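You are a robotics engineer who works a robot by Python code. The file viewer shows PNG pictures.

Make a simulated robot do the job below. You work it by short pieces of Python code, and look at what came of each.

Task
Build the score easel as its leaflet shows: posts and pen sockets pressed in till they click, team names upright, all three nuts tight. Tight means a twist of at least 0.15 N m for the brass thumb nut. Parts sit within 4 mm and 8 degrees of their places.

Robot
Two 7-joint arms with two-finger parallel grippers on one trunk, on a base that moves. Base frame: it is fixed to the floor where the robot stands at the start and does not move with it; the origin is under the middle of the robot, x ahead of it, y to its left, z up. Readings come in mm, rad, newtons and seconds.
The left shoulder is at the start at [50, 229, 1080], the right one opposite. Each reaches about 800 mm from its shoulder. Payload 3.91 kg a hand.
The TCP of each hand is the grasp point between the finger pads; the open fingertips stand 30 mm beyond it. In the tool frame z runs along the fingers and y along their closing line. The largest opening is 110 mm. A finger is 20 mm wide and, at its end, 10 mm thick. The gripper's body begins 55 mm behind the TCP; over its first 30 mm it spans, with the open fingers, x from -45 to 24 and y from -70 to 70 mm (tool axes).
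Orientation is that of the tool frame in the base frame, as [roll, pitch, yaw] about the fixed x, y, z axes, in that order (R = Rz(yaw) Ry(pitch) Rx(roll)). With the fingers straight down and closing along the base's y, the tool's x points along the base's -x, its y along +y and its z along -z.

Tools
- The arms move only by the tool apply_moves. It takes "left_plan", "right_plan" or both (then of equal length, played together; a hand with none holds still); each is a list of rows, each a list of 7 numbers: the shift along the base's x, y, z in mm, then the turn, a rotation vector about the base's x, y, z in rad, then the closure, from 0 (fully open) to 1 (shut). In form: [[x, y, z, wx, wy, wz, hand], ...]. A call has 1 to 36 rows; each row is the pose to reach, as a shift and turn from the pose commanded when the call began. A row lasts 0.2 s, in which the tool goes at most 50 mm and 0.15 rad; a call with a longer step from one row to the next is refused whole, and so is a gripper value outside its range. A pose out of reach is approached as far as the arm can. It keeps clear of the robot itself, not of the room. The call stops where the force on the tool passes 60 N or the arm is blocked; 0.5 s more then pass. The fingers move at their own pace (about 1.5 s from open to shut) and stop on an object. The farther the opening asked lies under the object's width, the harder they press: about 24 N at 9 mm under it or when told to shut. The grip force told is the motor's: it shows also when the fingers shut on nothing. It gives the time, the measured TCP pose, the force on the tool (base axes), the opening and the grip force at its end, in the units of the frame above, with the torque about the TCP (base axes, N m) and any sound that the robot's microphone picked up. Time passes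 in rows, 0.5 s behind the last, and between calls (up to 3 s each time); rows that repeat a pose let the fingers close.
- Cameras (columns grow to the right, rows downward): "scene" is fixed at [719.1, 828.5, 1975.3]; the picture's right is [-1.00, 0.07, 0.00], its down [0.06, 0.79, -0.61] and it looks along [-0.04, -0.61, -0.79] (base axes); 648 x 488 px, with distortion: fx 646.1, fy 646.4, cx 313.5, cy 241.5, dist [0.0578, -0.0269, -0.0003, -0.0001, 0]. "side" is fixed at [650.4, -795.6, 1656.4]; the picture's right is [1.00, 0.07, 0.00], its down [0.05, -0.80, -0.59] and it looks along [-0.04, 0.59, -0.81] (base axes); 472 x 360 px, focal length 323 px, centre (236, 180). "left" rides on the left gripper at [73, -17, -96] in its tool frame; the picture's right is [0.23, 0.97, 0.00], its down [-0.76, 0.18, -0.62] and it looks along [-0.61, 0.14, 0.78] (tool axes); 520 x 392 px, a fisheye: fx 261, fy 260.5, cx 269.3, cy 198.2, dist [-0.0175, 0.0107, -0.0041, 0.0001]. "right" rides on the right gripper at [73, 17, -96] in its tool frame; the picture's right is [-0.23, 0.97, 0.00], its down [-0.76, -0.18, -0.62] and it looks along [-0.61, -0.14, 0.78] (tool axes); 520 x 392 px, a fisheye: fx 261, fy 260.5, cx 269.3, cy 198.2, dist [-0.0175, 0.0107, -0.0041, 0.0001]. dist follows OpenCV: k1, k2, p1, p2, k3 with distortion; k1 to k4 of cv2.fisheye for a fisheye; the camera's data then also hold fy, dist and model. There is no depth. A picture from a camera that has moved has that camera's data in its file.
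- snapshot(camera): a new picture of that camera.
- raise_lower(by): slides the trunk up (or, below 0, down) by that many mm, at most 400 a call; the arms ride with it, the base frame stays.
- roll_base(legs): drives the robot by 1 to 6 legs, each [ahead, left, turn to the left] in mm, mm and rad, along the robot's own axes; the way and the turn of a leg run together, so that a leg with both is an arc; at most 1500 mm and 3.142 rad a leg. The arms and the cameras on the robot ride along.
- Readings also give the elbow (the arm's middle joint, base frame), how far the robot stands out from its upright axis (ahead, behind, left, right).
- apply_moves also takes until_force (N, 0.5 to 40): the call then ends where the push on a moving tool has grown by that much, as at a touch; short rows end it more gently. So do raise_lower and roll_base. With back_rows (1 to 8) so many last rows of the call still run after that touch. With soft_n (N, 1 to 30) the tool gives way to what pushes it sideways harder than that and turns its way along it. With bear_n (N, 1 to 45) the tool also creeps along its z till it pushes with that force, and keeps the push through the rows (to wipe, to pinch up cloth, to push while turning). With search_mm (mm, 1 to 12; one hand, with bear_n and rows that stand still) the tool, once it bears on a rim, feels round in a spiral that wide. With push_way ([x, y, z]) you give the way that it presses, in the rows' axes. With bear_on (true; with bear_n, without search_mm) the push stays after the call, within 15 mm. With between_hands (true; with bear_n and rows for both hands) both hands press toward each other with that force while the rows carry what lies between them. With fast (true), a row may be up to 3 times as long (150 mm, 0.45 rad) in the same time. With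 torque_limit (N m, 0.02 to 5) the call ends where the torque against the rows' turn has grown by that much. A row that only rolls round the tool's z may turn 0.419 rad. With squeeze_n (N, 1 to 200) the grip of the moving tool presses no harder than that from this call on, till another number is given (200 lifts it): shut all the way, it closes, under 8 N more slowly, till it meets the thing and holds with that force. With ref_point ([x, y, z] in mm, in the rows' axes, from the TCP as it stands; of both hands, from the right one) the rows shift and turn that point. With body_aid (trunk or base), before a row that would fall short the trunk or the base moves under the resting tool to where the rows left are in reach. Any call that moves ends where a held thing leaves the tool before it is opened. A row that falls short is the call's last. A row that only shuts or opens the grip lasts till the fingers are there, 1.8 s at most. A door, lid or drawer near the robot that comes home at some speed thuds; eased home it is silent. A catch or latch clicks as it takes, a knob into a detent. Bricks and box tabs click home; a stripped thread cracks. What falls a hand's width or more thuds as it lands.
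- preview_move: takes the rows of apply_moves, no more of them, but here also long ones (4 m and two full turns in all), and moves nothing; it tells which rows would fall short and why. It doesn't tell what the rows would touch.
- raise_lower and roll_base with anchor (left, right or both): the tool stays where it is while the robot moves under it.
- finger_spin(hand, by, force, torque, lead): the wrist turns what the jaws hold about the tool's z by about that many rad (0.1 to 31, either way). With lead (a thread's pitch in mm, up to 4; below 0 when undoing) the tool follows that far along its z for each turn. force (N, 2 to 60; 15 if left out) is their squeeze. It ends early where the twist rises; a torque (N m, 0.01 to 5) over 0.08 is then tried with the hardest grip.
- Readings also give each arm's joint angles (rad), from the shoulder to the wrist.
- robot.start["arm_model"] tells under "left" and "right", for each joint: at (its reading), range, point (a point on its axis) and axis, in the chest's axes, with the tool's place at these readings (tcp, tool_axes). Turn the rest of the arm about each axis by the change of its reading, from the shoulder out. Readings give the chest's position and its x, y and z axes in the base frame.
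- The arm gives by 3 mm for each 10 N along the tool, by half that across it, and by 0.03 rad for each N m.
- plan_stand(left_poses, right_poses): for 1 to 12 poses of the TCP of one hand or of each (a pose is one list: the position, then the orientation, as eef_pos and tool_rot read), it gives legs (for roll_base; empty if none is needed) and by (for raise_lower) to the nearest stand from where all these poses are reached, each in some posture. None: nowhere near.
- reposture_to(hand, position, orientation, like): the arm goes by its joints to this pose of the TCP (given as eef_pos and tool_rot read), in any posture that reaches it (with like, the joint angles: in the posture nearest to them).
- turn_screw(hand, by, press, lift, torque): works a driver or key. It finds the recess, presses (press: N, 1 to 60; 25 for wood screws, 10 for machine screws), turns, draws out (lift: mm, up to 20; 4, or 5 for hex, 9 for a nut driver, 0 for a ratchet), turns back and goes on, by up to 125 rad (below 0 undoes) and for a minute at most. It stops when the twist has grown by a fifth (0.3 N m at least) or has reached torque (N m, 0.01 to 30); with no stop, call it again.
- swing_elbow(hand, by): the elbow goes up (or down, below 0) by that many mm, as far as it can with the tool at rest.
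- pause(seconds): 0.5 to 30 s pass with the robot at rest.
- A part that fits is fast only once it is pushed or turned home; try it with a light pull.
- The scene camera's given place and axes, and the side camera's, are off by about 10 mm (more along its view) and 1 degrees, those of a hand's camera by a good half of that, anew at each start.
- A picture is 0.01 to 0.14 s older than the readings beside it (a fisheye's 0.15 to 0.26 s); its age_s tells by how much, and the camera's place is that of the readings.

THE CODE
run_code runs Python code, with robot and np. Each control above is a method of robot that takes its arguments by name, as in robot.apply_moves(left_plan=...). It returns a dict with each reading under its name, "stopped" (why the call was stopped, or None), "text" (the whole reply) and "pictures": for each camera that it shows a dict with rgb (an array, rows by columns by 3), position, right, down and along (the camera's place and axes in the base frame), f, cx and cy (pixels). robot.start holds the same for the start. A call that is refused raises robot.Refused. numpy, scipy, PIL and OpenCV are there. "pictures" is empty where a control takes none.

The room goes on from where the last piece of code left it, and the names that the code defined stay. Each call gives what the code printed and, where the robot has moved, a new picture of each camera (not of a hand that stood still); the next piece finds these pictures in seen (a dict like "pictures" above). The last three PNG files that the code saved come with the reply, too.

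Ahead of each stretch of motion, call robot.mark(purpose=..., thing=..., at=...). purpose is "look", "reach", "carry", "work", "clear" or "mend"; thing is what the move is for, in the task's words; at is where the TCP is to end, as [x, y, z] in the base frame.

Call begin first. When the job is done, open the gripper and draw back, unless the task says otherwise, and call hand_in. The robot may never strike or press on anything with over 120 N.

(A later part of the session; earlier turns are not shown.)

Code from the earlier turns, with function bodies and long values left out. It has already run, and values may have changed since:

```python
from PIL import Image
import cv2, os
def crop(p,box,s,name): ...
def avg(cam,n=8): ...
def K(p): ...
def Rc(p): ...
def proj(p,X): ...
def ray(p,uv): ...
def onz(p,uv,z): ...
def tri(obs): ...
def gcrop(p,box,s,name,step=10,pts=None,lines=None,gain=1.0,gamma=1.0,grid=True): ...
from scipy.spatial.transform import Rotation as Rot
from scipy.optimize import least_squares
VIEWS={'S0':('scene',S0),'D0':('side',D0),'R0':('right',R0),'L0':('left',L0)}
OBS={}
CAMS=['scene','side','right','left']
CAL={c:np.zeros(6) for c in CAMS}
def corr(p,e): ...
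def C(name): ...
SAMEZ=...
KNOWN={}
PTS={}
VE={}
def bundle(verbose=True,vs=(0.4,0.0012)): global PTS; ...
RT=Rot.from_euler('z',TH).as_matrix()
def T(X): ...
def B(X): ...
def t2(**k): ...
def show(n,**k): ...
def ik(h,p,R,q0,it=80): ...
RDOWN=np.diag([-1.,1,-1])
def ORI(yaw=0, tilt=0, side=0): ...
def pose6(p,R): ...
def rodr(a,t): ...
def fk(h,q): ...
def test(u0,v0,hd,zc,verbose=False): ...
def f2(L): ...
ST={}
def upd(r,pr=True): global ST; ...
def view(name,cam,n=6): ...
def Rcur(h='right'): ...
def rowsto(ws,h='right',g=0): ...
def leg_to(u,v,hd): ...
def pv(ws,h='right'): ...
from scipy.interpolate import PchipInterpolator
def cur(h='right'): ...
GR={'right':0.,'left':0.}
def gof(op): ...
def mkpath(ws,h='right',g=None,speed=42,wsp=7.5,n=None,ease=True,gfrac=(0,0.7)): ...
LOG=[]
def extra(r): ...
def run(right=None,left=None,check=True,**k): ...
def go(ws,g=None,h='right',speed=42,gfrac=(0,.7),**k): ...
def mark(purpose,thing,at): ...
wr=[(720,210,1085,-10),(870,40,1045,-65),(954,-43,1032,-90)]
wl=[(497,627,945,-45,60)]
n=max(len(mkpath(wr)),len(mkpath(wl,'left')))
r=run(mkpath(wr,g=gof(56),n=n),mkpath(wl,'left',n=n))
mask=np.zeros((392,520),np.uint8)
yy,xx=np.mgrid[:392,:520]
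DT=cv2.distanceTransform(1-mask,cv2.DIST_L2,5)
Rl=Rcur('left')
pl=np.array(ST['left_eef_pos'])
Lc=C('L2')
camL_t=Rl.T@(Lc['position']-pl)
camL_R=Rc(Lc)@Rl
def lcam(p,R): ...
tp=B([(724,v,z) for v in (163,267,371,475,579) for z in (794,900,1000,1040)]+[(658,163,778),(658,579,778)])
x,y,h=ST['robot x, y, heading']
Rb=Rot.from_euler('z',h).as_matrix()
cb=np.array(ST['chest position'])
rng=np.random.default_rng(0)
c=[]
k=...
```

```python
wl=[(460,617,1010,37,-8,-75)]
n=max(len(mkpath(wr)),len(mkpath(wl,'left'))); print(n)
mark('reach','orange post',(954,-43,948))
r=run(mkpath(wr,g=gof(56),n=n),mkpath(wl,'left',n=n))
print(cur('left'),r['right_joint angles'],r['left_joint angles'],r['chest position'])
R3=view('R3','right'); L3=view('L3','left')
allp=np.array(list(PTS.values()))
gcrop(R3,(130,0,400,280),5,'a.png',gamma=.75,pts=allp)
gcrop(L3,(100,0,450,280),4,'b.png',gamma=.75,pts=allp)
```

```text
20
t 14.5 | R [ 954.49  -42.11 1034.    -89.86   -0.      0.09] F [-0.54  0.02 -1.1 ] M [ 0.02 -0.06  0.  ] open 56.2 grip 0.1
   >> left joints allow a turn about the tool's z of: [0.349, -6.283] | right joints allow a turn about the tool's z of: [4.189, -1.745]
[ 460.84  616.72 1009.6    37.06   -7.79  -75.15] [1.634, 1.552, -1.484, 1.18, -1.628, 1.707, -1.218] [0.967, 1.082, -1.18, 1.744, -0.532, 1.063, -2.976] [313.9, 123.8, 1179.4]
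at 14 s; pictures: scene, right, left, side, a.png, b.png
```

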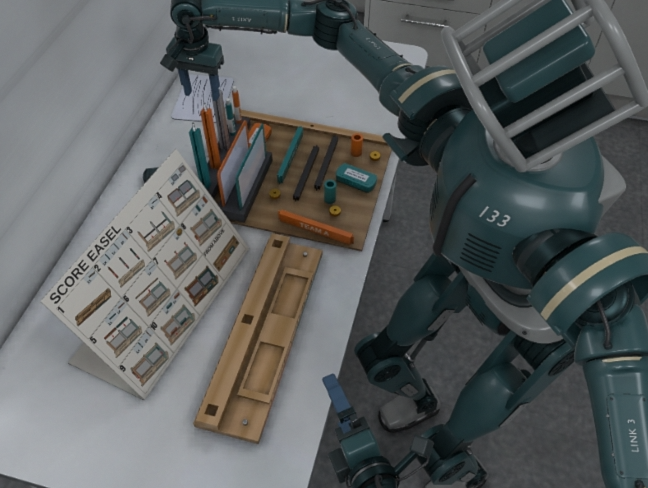

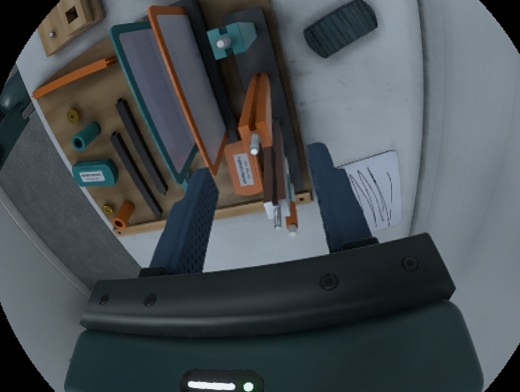

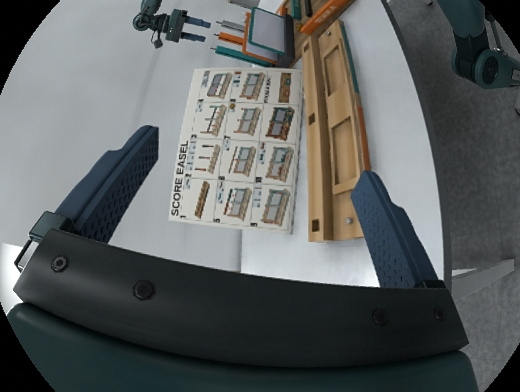

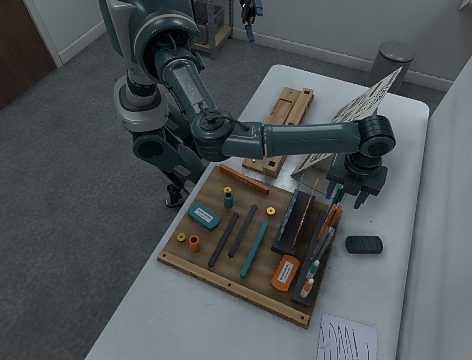

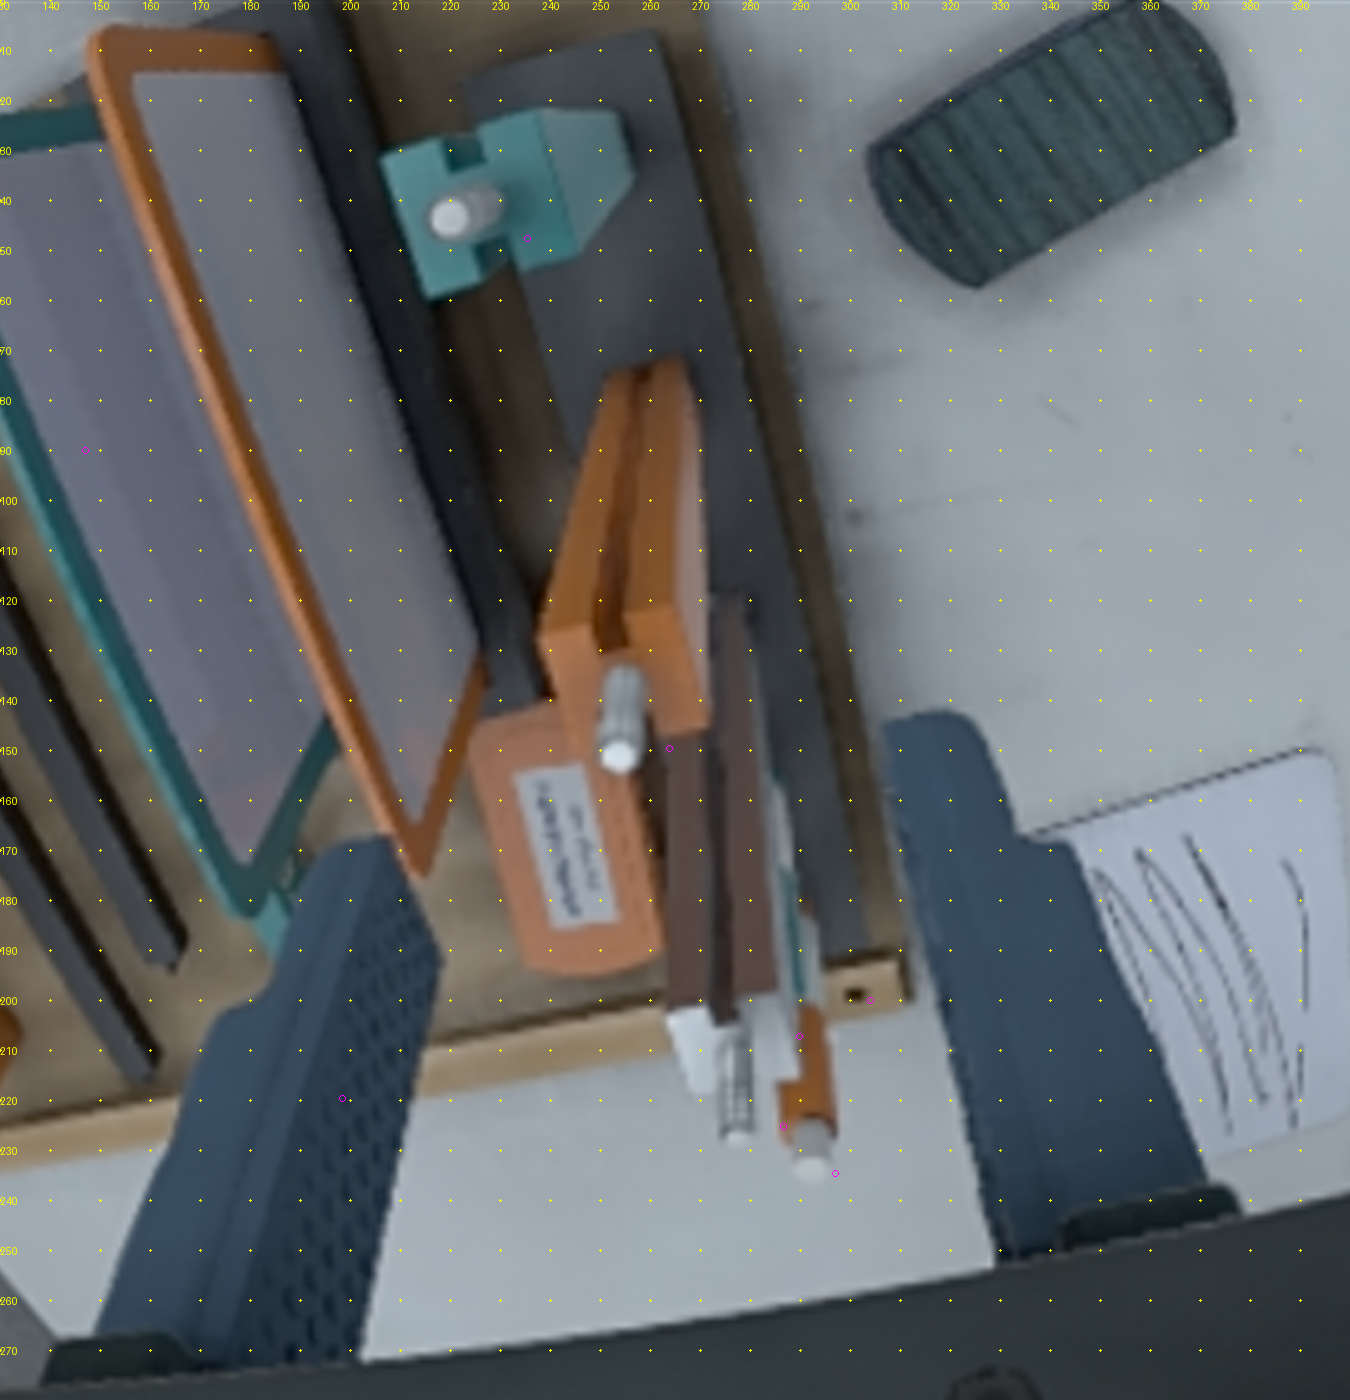

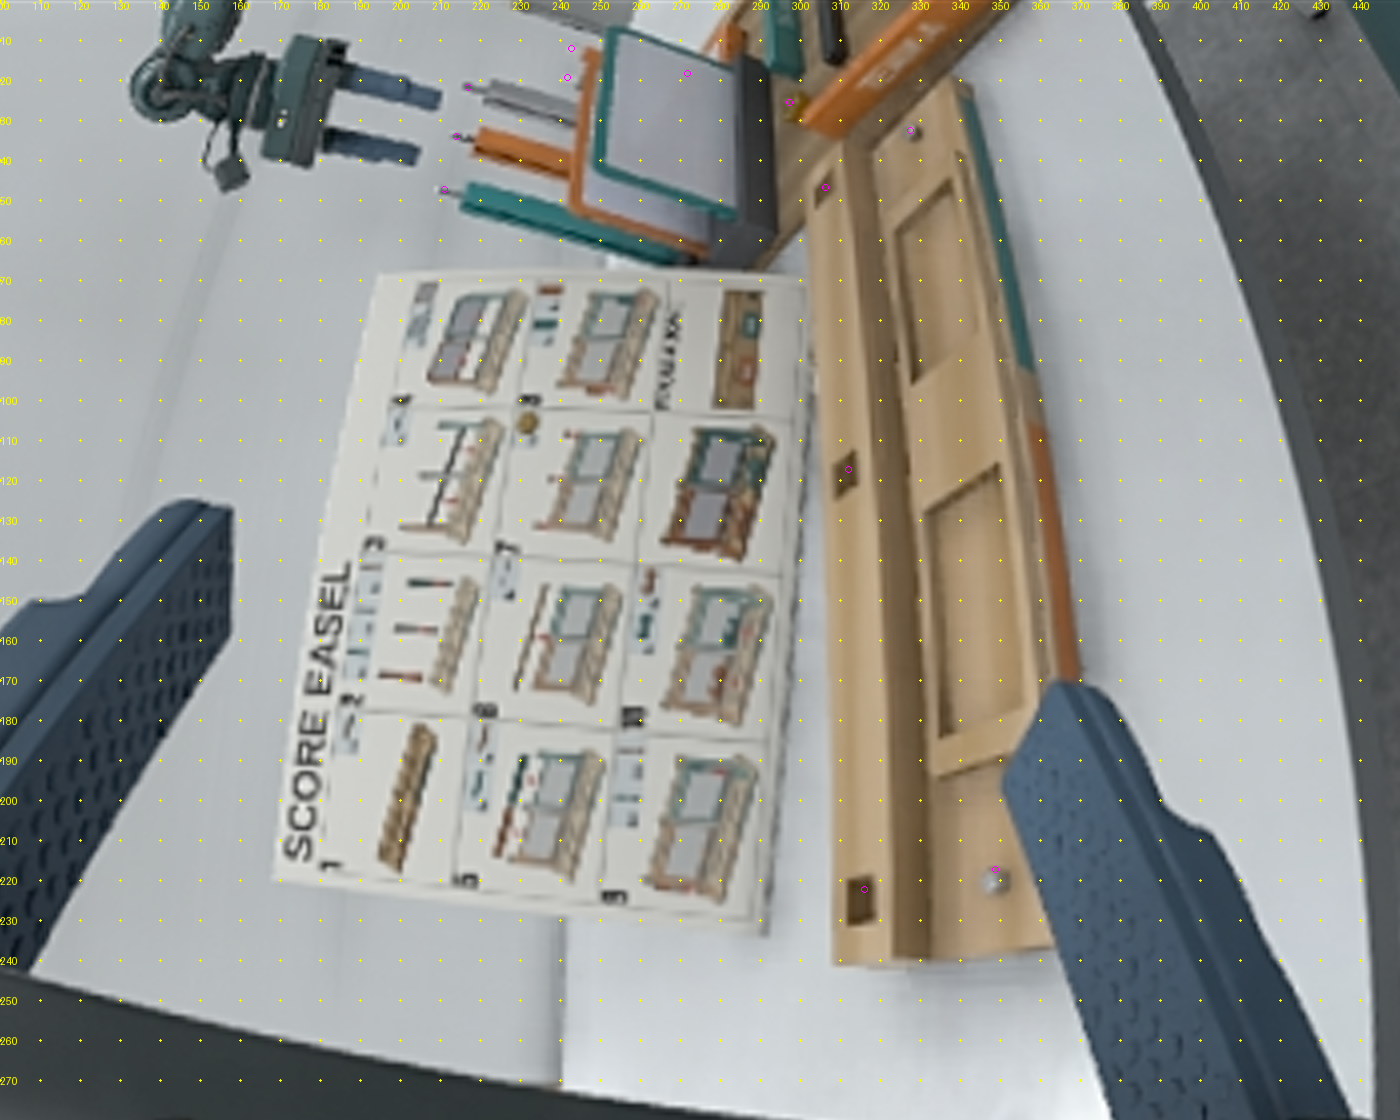

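```python
POSE={'R3':(np.array(ST['right_eef_pos']),Rcur()),'L3':(np.array(ST['left_eef_pos']),Rcur('left'))}
gcrop(R3,(20,0,150,245),5.5,'a.png',gamma=.75,pts=allp)
def montage(ims,name,cols=2):
    w=max(i.width for i in ims);h=max(i.height for i in ims); rows=(len(ims)+cols-1)//cols
    M=Image.new('RGB',(w*cols,h*rows))
    for k,i in enumerate(ims): M.paste(i,((k%cols)*w,(k//cols)*h))
    M.save(name)
R2=C('R2');L2=C('L2')
montage([gcrop(R2,(140,165,200,225),9,'t.png',gamma=.6),gcrop(R2,(335,120,395,180),9,'t.png',gamma=.6),gcrop(L3,(120,115,180,175),9,'t.png',gamma=.6),gcrop(L3,(335,160,395,220),9,'t.png',gamma=.6)],'b.png')
gcrop(R2,(30,0,380,200),4,'c.png',gamma=.75,pts=allp)
```

```text
at 14 s; pictures: t.png, b.png, c.png
```

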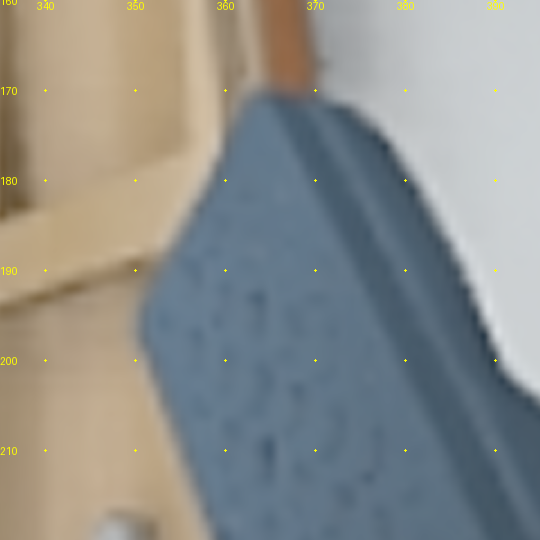

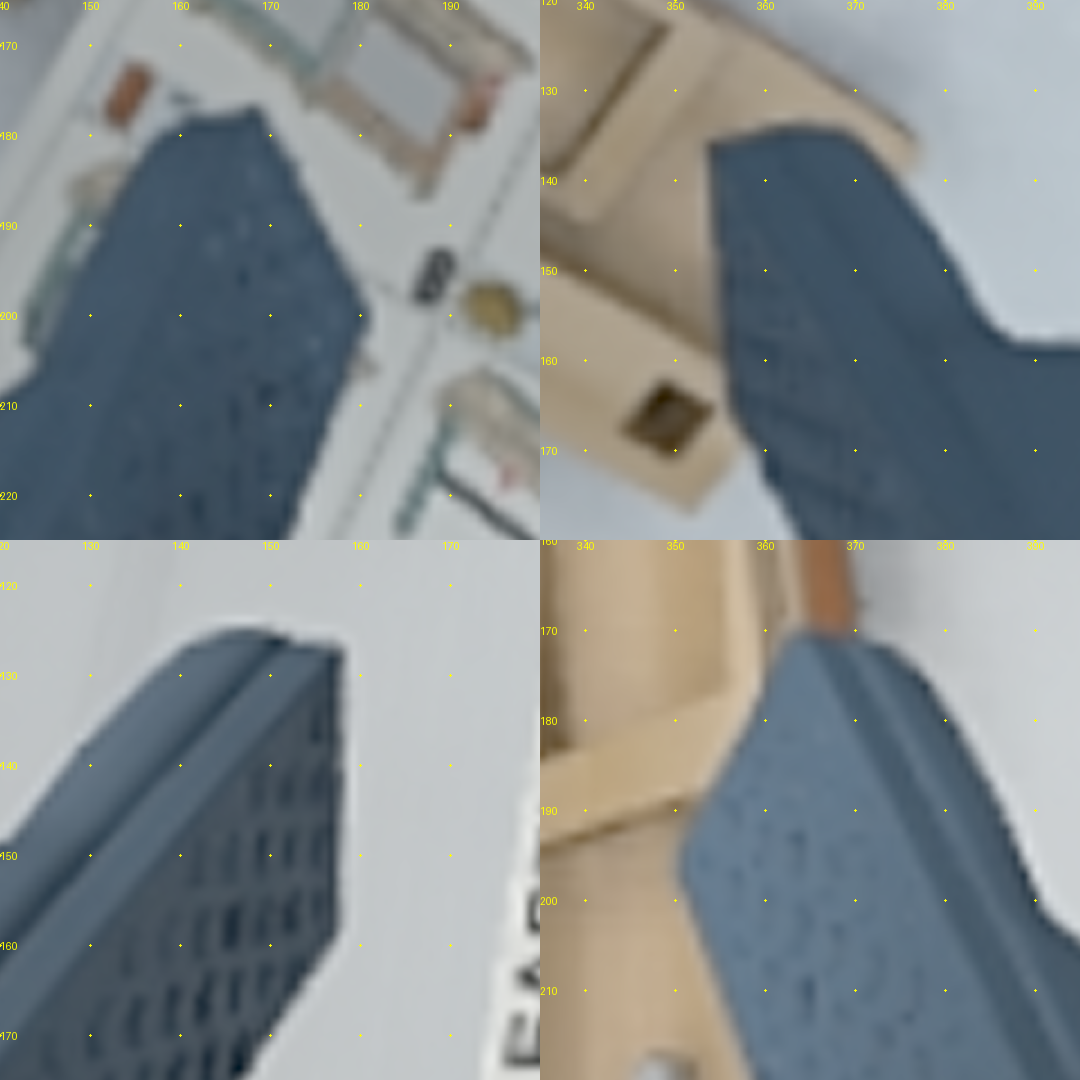

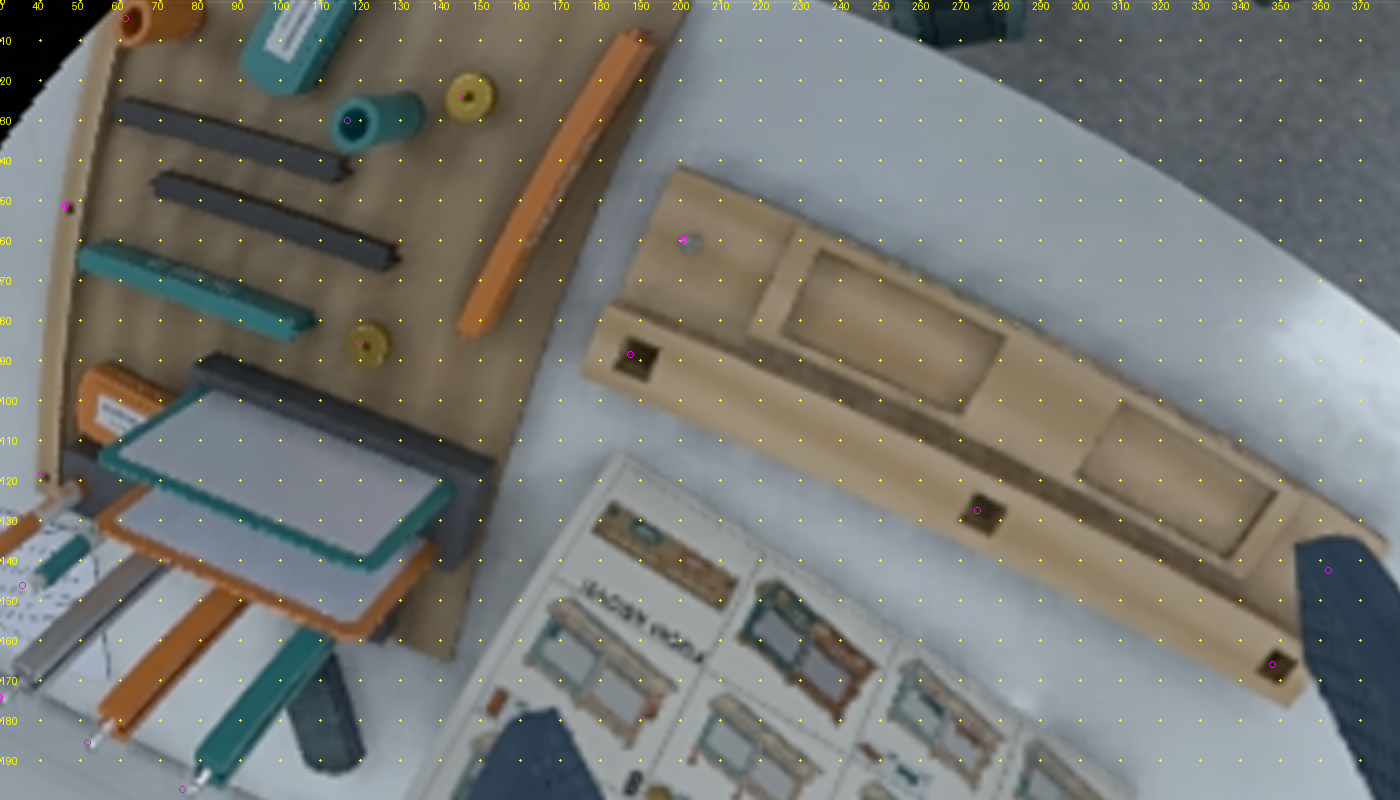

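```python
def gc(*a,**k):
    return gcrop(a[0],a[1],a[2],'/tmp/_t.bmp',**k)
OBS['R2']=dict(sockT=(118.3,31.3),nut2=(147.3,24),nut3=(121.5,86.5),cap2=(47.3,52),cap3=(41.5,119.5),holeR=(189,89.5),holeM=(275.8,128.5),holeL=(349.1,166.6),pegR=(202.5,60.8),sockO=(62.5,5.5),studO=(52.8,186.5),studT=(77.3,198.3))
OBS['R3']=dict(studT=(219.8,43.6),studO=(253.8,151.2),studG=(277.4,227.4),cap3=(301,198.8),penO=(292.4,233.6))
OBS['L3']=dict(holeR=(306,47.3),holeM=(311.3,118.5),holeL=(315,225),pegR=(327.5,32.8),pegL=(347.5,220.3),studT=(210.8,47.5),studO=(213.8,34.3),studG=(216.5,21.8))
STAND={'R0':0,'L0':0,'R1':1,'L1':1}
FING=[('R3',(1,-55),(168.7,176.7)),('R3',(-1,-55),(181.2,200.2)),('R3',(1,55),(353.5,135.8)),('R3',(-1,55),(355.8,165.2)),('R3',(1,-28.1),(207.4,167)),('R3',(-1,-28.1),(218.7,192.4)),('R3',(1,28.1),(306.6,144.3)),
('L3',(1,-55),(158.3,127)),('L3',(-1,-55),(157.7,159)),('L3',(1,55),(362.8,170)),('L3',(-1,55),(350,195.5))]
SO={0:np.zeros(3),1:np.zeros(3)}; FP=np.array([10.,0,30])
def shiftcam(p,s):
    q=dict(p); Rz=rodr(np.array([0,0,1.]),s[2]); c=np.array([700,0,0.])
    q['position']=Rz@(p['position']-c)+c+[s[0],s[1],0]
    for k in('right','down','along'): q[k]=Rz@p[k]
    return q
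def C(name,own=True):
    c,p=VIEWS[name]; q=corr(p,CAL[c]+(VE.get(name,0) if own else 0))
    return shiftcam(q,SO[STAND[name]]) if name in STAND else q
def bundle(verbose=True,vs=(0.4,0.0012),only=None):
    global PTS,FP
    names=sorted({n for v in OBS.values() for n in v})
    names=[n for n in names if sum(n in v for v in OBS.values())>=2 or n in KNOWN]
    X0=[]
    for n in names:
        o=[(C(v),OBS[v][n]) for v in OBS if n in OBS[v]]
        X0.append(PTS[n] if n in PTS else (tri(o)[0] if n not in KNOWN else B(KNOWN[n][0])))
    hv=[v for v in OBS if VIEWS[v][0] in('left','right')]; sk=list(SO)
    x0=np.concatenate([np.concatenate([CAL[c] for c in CAMS]),np.ravel(X0),np.zeros(6*len(hv)),np.concatenate([SO[k] for k in sk]),FP])
    ix={n:i for i,n in enumerate(names)}; N=len(names); o1=24+3*N; o2=o1+6*len(hv)
    def f(x,det=False):
        E={c:x[6*i:6*i+6] for i,c in enumerate(CAMS)}; X=x[24:o1].reshape(-1,3); V=dict(zip(hv,x[o1:o2].reshape(-1,6))); S=dict(zip(sk,x[o2:-3].reshape(-1,3))); fp=x[-3:]; r=[];D={}
        for v,o in OBS.items():
            c,p=VIEWS[v]; ns=[n for n in o if n in ix]
            if not ns: continue
            q=corr(p,E[c]+V.get(v,0))
            if v in STAND: q=shiftcam(q,S[STAND[v]])
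            e=proj(q,X[[ix[n] for n in ns]])-np.array([o[n] for n in ns]); r.append(e.ravel()/0.3); D[v]=(ns,e)
        ee=[]
        for v in ('R3','L3'):
            F=[a for a in FING if a[0]==v]; c,p=VIEWS[v]; pp,R=POSE[v]
            Y=np.array([[sx*fp[0],y+np.sign(y)*fp[1],fp[2]] for _,(sx,y),_ in F])@R.T+pp
            e=proj(corr(p,E[c]),Y)-np.array([a[2] for a in F]); r.append(e.ravel()/0.6); D['fing'+v]=(list(range(len(F))),e)
        if det: return D
        r.append((fp-[10,0,30])/[.7,.5,.7])
        for k in sk: r.append(S[k]/[5,5,.01])
        for c in CAMS:
            s=(8,0.014) if c in('scene','side') else (5,0.009)
            r.append(E[c]/np.array([s[0]]*3+[s[1]]*3))
        for v in hv: r.append(V[v]/np.array([vs[0]]*3+[vs[1]]*3))
        for g in SAMEZ:
            g=[n for n in g if n in ix]
            if len(g)>1: z=X[[ix[n] for n in g],2]; r.append((z-z.mean())/0.2)
        for n,(k,s) in KNOWN.items():
            if n in ix: r.append((T(X[ix[n]])-k)/np.array(s))
        return np.concatenate(r)
    s=least_squares(f,x0,x_scale='jac',loss='soft_l1',f_scale=2,max_nfev=25)
    for i,c in enumerate(CAMS): CAL[c]=s.x[6*i:6*i+6]
    PTS=dict(zip(names,s.x[24:o1].reshape(-1,3))); FP=s.x[-3:]
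    for v,e in zip(hv,s.x[o1:o2].reshape(-1,6)): VE[v]=e
    for k,e in zip(sk,s.x[o2:-3].reshape(-1,3)): SO[k]=e
    cov=np.linalg.inv(s.jac.T@s.jac); sd=np.sqrt(np.diag(cov))
    if verbose:
        for i,c in enumerate(CAMS): print(c,CAL[c][:3],np.degrees(CAL[c][3:]).round(2).tolist(),'sd',sd[6*i:6*i+3])
        print('stands',{k:(v[:2].round(1).tolist(),round(float(np.degrees(v[2])),2)) for k,v in SO.items()},'FP',FP)
        for n in names:
            if only is None or n in only: print(n,T(PTS[n]),sd[24+3*ix[n]:27+3*ix[n]])
        for v,(ns,e) in f(s.x,True).items(): print(v,'rms %.2f'%np.sqrt((e**2).mean()),[(n,x.round(1).tolist()) for n,x in zip(ns,e) if np.abs(x).max()>0.7],(VE[v][:3],np.degrees(VE[v][3:])) if v in VE else '')
bundle()
allp=np.array(list(PTS.values()))
gcrop(C('R3'),(20,0,150,245),5.5,'a.png',gamma=.75,pts=allp)
```

```text
scene [11.08 -0.35  8.95] [-0.09, -0.43, 0.55] sd [3.57 3.92 2.56]
side [ 5.8  -0.76  3.62] [-0.32, 0.34, -0.45] sd [2.82 2.08 1.88]
right [ 5.52 -4.64 -6.27] [-0.41, -0.22, 0.77] sd [0.28 0.5  0.88]
left [ 6.06 -0.72  7.75] [-0.06, -0.38, -0.44] sd [0.37 0.49 0.79]
stands {0: ([3.2, 1.9], -0.07), 1: ([1.2, 2.4], 0.02)} FP [ 9.75  1.22 29.63]
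cap1 [ 552.49 -261.15  771.27] [1.04 1.12 1.23]
cap2 [ 759.43 -261.88  771.28] [0.89 1.08 1.23]
cap3 [ 967.14 -262.43  771.3 ] [0.85 1.08 1.24]
holeL [722.63 581.96 794.82] [1.01 0.76 0.81]
holeM [722.54 374.53 794.87] [0.76 0.65 0.81]
holeR [721.99 167.61 794.92] [0.68 0.65 0.81]
nut1 [ 569.4  -191.82  775.91] [0.93 1.01 1.07]
nut2 [623.27  18.13 775.92] [0.73 0.72 1.05]
nut3 [781.83   2.41 775.93] [0.71 0.77 1.06]
pegL [656.62 582.12 778.81] [1.03 0.74 0.83]
pegR [656.37 167.37 778.83] [0.72 0.65 0.84]
penO [ 950.74 -211.72  899.36] [0.76 1.   1.16]
penT [ 950.12 -162.63  899.44] [0.85 1.06 1.17]
sockO [ 621.55 -200.52  817.17] [0.86 0.97 1.05]
sockT [647.1  -24.16 817.17] [0.72 0.75 1.04]
studG [ 950.97 -108.16  986.31] [0.62 0.8  0.92]
studO [951.16 -38.2  986.29] [0.53 0.63 0.91]
studT [951.07  31.57 986.29] [0.48 0.56 0.91]
trayc [535.63 107.69 755.93] [0.84 0.74 1.16]
S0 rms 0.28 [('studT', [0.0, 0.8]), ('studG', [0.8, -0.9])] 
D0 rms 0.15 [] 
R0 rms 0.12 [] (array([ 0.08, -0.04, -0.02]), array([0.01, 0.02, 0.03]))
L0 rms 0.19 [] (array([-0.09, -0.06,  0.11]), array([ 0.01,  0.03, -0.01]))
R1 rms 0.18 [] (array([ 0.23,  0.18, -0.24]), array([-0.04,  0.03, -0.01]))
L1 rms 0.07 [] (array([-0.19, -0.04, -0.08]), array([ 0.02, -0.05, -0.02]))
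R2 rms 0.15 [] (array([-0.14,  0.11, -0.4 ]), array([ 0.02, -0.07, -0.  ]))
R3 rms 0.19 [] (array([-0.05, -0.36,  0.35]), array([-0.  ,  0.01, -0.  ]))
L3 rms 0.17 [] (array([0.02, 0.12, 0.08]), array([-0.03, -0.01,  0.01]))
fingR3 rms 0.23 [] 
fingL3 rms 0.39 []
at 14 s; pictures: a.png
```

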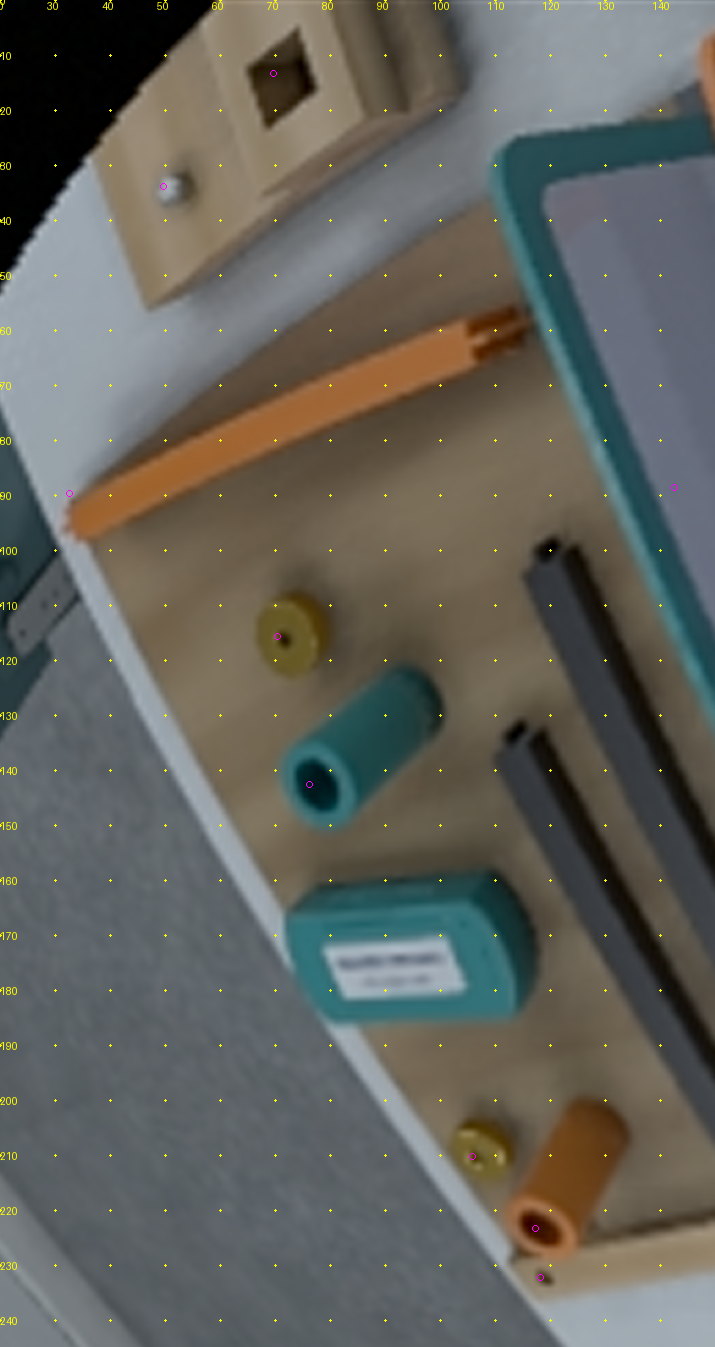

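```python
OBS['R3'].update(holeR=(71.3,14.4),pegR=(50.7,34.2),nut2=(71.6,116.2),sockT=(77.6,142.5),sockO=(118,223.3),nut1=(106.5,210.5),cap1=(118.9,232.5))
for k in('studG','studT','studO'): OBS['S0'].pop(k)
bundle()
R3=C('R3')
def px(p,box,s,pts,z): return T(onz(p,[(box[0]+a/s,box[1]+b/s) for a,b in pts],z))
for z in (964,968,972):
    print(z,px(R3,(130,0),5,[(381,156),(541,110),(578,252),(428,299),(441,139),(477,128)],z).round(1).tolist())
    print(z,px(R3,(130,0),5,[(538,632),(671,605),(711,726),(591,621),(623,614)],z).round(1).tolist())
for z in (775,780,785): print(z,px(R3,(130,0),5,[(610,374),(684,358),(617,112),(635,175),(466,78),(657,32)],z).round(1).tolist())
print(px(C('L1'),(0,0),5,[(1046,635),(1081,603),(1114,638),(1080,670)],794.9))
```

```text
scene [ 5.67 -0.41  8.4 ] [-0.1, -0.2, 0.4] sd [3.93 4.18 2.84]
side [ 3.48 -0.72  2.11] [-0.36, 0.42, -0.51] sd [2.6  2.03 1.83]
right [ 5.53 -3.96 -6.95] [-0.29, -0.23, 0.78] sd [0.27 0.49 0.86]
left [ 5.85 -0.27  7.2 ] [-0.0, -0.28, -0.43] sd [0.37 0.51 0.77]
stands {0: ([2.4, 1.3], -0.09), 1: ([1.3, 2.3], 0.02)} FP [ 9.75  1.31 29.17]
cap1 [ 551.76 -262.65  770.46] [0.95 0.98 1.14]
cap2 [ 758.99 -263.26  770.46] [0.84 0.99 1.14]
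cap3 [ 966.97 -263.4   770.46] [0.83 1.06 1.14]
holeL [722.28 582.18 794.07] [0.97 0.75 0.78]
holeM [722.2  374.41 794.11] [0.72 0.64 0.78]
holeR [721.63 166.84 794.09] [0.59 0.6  0.78]
nut1 [ 568.72 -193.08  775.14] [0.84 0.87 0.99]
nut2 [622.71  17.13 775.12] [0.64 0.64 0.96]
nut3 [781.41   1.64 775.13] [0.66 0.71 0.98]
pegL [656.14 582.31 778.25] [0.98 0.74 0.8 ]
pegR [655.79 166.95 778.27] [0.62 0.61 0.8 ]
penO [ 950.49 -212.76  898.49] [0.73 0.97 1.09]
penT [ 949.99 -163.09  898.52] [0.85 1.04 1.11]
sockO [ 621.02 -201.87  816.35] [0.78 0.83 0.96]
sockT [646.79 -25.08 816.29] [0.64 0.65 0.94]
studG [ 950.55 -109.37  986.18] [0.59 0.78 0.89]
studO [950.84 -38.75 986.18] [0.51 0.61 0.89]
studT [950.63  31.69 986.07] [0.47 0.55 0.89]
trayc [534.84 107.02 755.38] [0.75 0.71 1.13]
S0 rms 0.09 [] 
D0 rms 0.16 [] 
R0 rms 0.13 [] (array([ 0.05, -0.02, -0.03]), array([0.  , 0.02, 0.03]))
L0 rms 0.18 [] (array([-0.06, -0.1 ,  0.16]), array([0.02, 0.04, 0.01]))
R1 rms 0.22 [] (array([ 0.18,  0.1 , -0.08]), array([-0.04,  0.05,  0.  ]))
L1 rms 0.06 [] (array([-0.14, -0.07, -0.06]), array([ 0.02, -0.04, -0.01]))
R2 rms 0.16 [] (array([-0.18,  0.05, -0.2 ]), array([ 0.01, -0.05,  0.01]))
R3 rms 0.17 [] (array([-0.05, -0.  ,  0.  ]), array([ 0.01, -0.03, -0.04]))
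L3 rms 0.21 [] (array([0.1 , 0.18, 0.04]), array([-0.04, -0.02, -0.01]))
fingR3 rms 0.24 [] 
fingL3 rms 0.38 [] 
964 [[940.7, 42.0, 964.0], [961.3, 41.6, 964.0], [960.8, 22.1, 964.0], [940.8, 21.6, 964.0], [948.5, 41.6, 964.0], [953.2, 41.6, 964.0]]
964 [[941.0, -28.1, 964.0], [960.0, -28.9, 964.0], [960.9, -48.7, 964.0], [948.6, -28.4, 964.0], [953.2, -28.5, 964.0]]
968 [[941.6, 41.8, 968.0], [961.7, 41.5, 968.0], [961.2, 22.5, 968.0], [941.7, 22.0, 968.0], [949.2, 41.5, 968.0], [953.8, 41.5, 968.0]]
968 [[941.8, -26.6, 968.0], [960.4, -27.3, 968.0], [961.3, -46.7, 968.0], [949.3, -26.9, 968.0], [953.8, -27.0, 968.0]]
972 [[942.5, 41.7, 972.0], [962.1, 41.3, 972.0], [961.7, 22.8, 972.0], [942.6, 22.3, 972.0], [949.9, 41.4, 972.0], [954.4, 41.4, 972.0]]
972 [[942.7, -25.1, 972.0], [960.8, -25.8, 972.0], [961.7, -44.7, 972.0], [950.0, -25.4, 972.0], [954.4, -25.5, 972.0]]
775 [[940.6, -29.6, 775.0], [961.2, -30.2, 775.0], [961.1, 41.5, 775.0], [961.2, 23.2, 775.0], [926.3, 62.0, 775.0], [976.4, 60.6, 775.0]]
780 [[941.2, -28.7, 780.0], [961.4, -29.2, 780.0], [961.4, 41.4, 780.0], [961.5, 23.4, 780.0], [927.0, 61.7, 780.0], [976.5, 60.3, 780.0]]
785 [[941.7, -27.8, 785.0], [961.6, -28.3, 785.0], [961.6, 41.4, 785.0], [961.7, 23.6, 785.0], [927.8, 61.3, 785.0], [976.5, 59.9, 785.0]]
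[[731.72 572.48 794.9 ]
 [711.38 572.26 794.9 ]
 [712.13 591.8  794.9 ]
 [732.4  592.62 794.9 ]]
at 14 s; pictures: none, as the robot has not moved
```

```python
def grab(ws,g0=None,g=1.0,speed=35,**k):
    rows=mkpath(ws,g=g0,speed=speed); last=list(rows[-1]); 
    rows+= [last, last[:6]+[g]]
    return run(rows,**k)
mark('reach','orange post',(950.6,-38.7,948))
r=grab([(950.8,-39,1000,-90),(950.6,-38.7,948,-90)],g0=gof(44))
R4=view('R4','right',4)
gcrop(R4,(150,0,400,280),4,'a.png',gamma=.75)
```

```text
t 16.6 | R [950.87 -38.85 945.7  -89.86  -0.     0.03] F [ 1.16 -0.86  0.1 ] M [ 0.04 -0.07 -0.05] open 19.7 grip 24.0
   >> right joints allow a turn about the tool's z of: [4.189, -1.745]
at 17 s; pictures: scene, right, side, a.png
```

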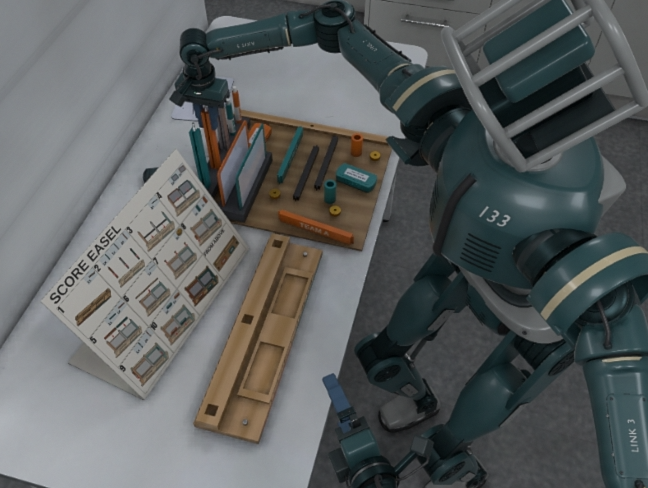

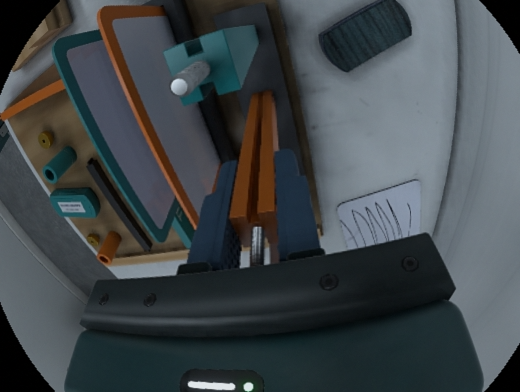

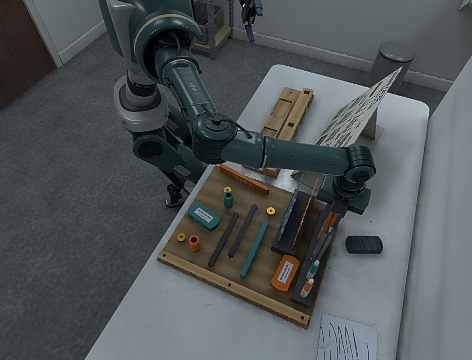

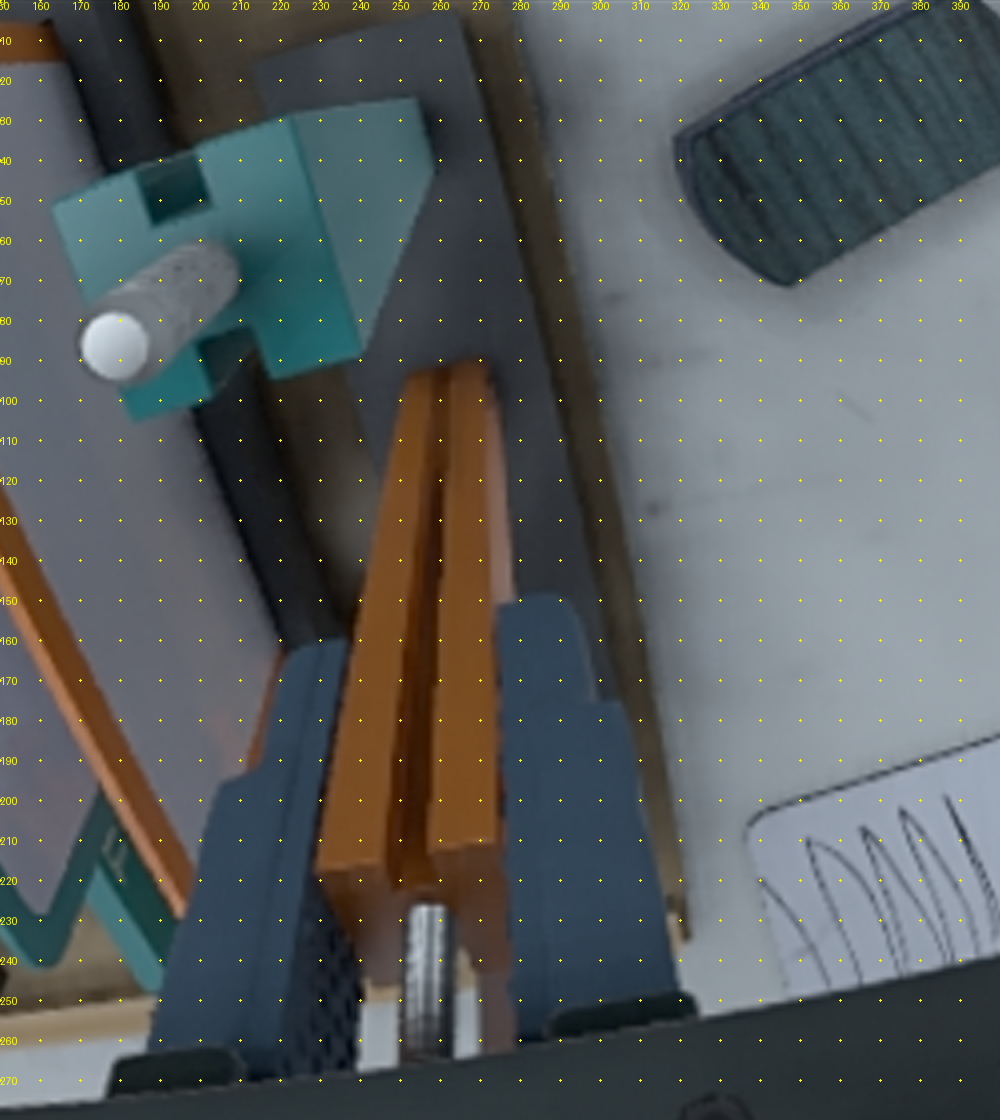

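```python
POSE['R4']=(np.array(ST['right_eef_pos']),Rcur())
c=cur()
mark('carry','orange post',(722.3,582.2,958))
r=go([(c[0],c[1],990,-90),(c[0],c[1],1085,-90),(885,-5,1118,-90),(790,110,1110,-90),(730,380,1045,-90),(722.3,575,1012,-90),(722.3,582.2,993,-90)],speed=40)
R5=view('R5','right'); L5=view('L5','left'); POSE['R5']=(np.array(ST['right_eef_pos']),Rcur())
def sq(c,w,z,w2=None):
    w2=w if w2 is None else w2
    P_=[B([c[0]+a*w/2,c[1]+b*w2/2,z]) for a,b in((-1,-1),(-1,1),(1,1),(1,-1))]
    return [(P_[i],P_[(i+1)%4]) for i in range(4)]
hl=T(PTS['holeL'])
gcrop(R5,(200,40,330,170),8,'a.png',gamma=.75,lines=sq(hl,20.4,hl[2]))
gcrop(L5,(260,180,370,260),10,'b.png',gamma=.75,lines=sq(hl,20.4,hl[2]))
```

```text
t 21.8 | R [719.97 582.14 992.8  -90.38  -0.    -0.26] F [ 0.74  0.59 -0.5 ] M [-0.02  0.02 -0.01] open 19.7 grip 24.4
   >> right joints allow a turn about the tool's z of: [2.967, -2.793]
at 22 s; pictures: scene, right, side, a.png, b.png
```

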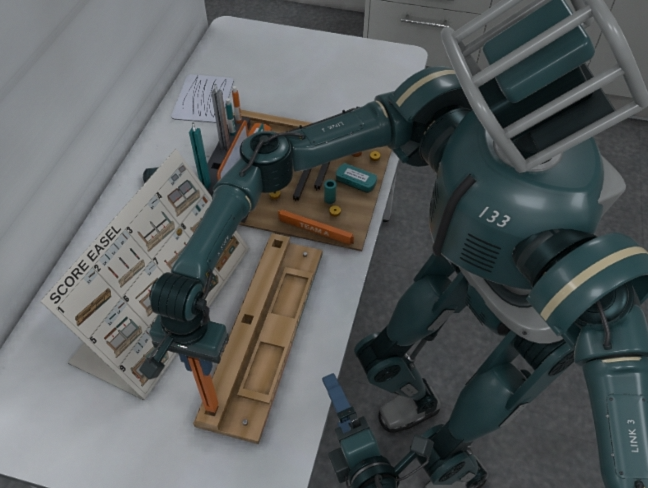

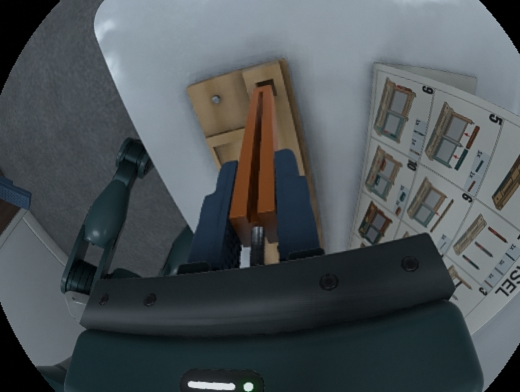

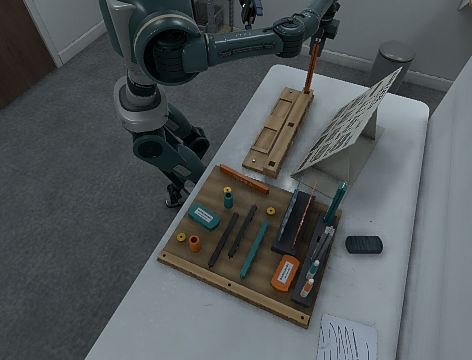

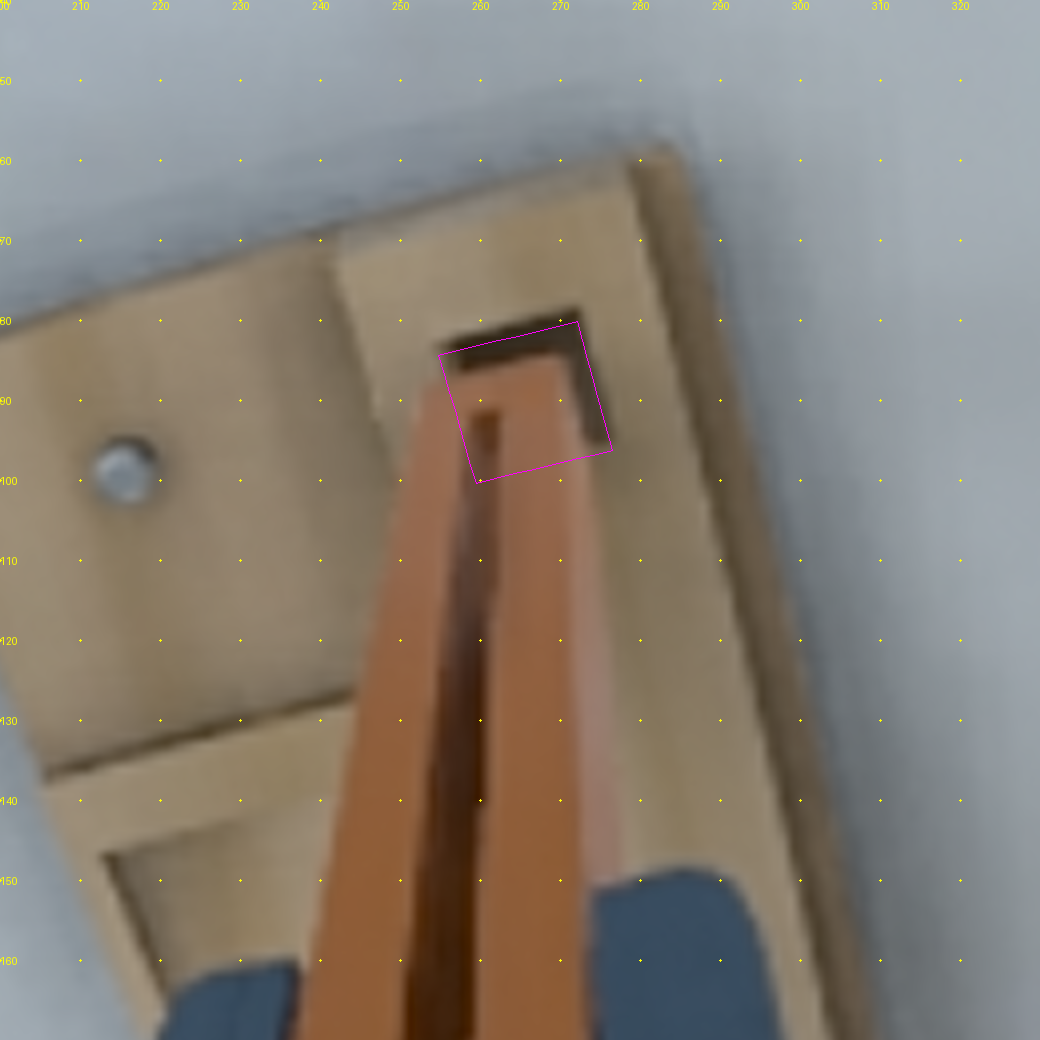

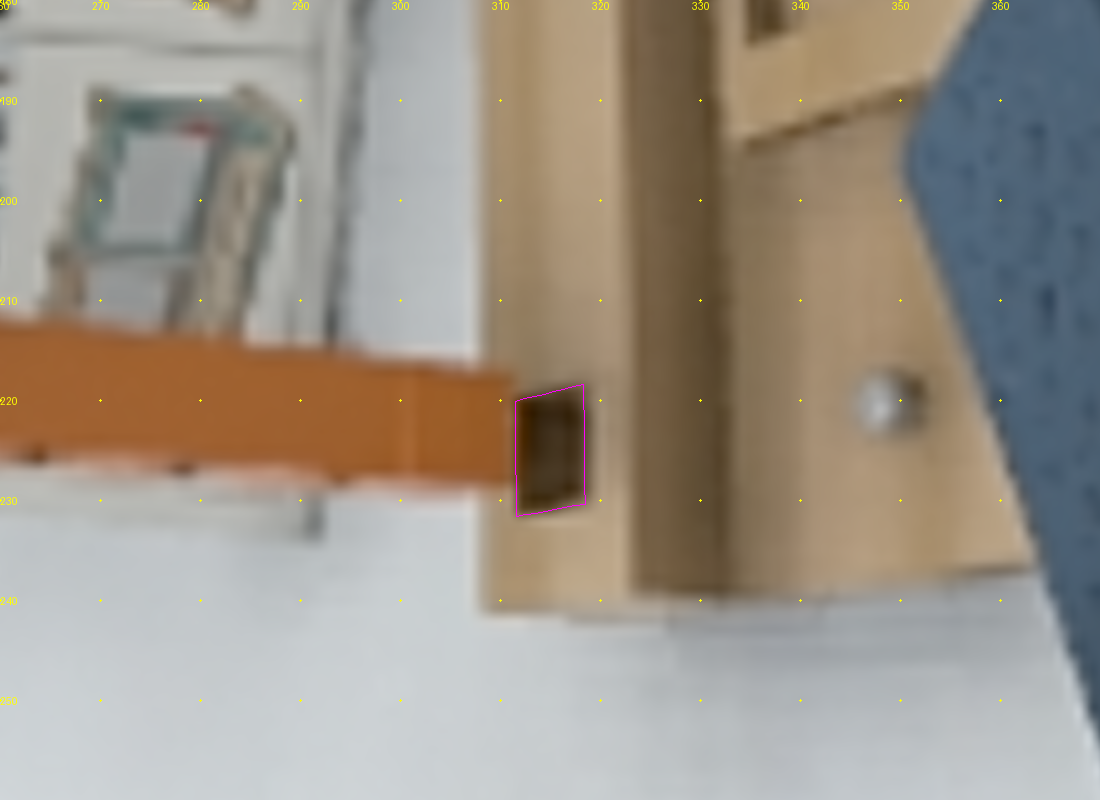

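```python
a=show('post corner',R5=(253.3,88.3),L5=(311.6,228.5))
b=show('hole corner',R5=(254.3,82.8),L5=(318.7,230.5))
print(T(onz(R5,[(253.3,88.3),(270,84.3)],a[2])),T(onz(L5,[(311.5,217.3),(311.6,228.5)],a[2])))
print(T(onz(R5,[(254.3,82.8),(272.7,78.3),(276.5,95.3)],b[2])),T(onz(L5,[(311.3,220),(318.5,218.3),(318.7,230.5),(311.5,231.7)],b[2])))
r=upd(robot.snapshot(camera='scene')) if False else None
print(robot.snapshot(camera='right')['text'])
gcrop(R5,(330,55,520,260),6.5,'a.png',gamma=.9,grid=False).rotate(-100,expand=True,resample=Image.BICUBIC).save('a.png')
```

```text
post corner base [869.56 313.8  808.82] table [710.88 590.97 808.82] [[0.2, 0.7], [0.1, 0.5]]
hole corner base [871.38 315.78 793.58] table [711.92 593.45 793.58] [[0.2, 0.8], [0.1, 0.6]]
[[710.9  591.81 808.82]
 [729.62 591.68 808.82]] [[711.17 571.4  808.82]
 [711.16 590.13 808.82]]
[[711.94 594.42 793.58]
 [733.51 594.41 793.58]
 [732.76 573.13 793.58]] [[733.93 571.53 793.58]
 [712.33 571.67 793.58]
 [712.2  592.49 793.58]
 [733.58 592.32 793.58]]
taken
at 22 s; pictures: a.png
```

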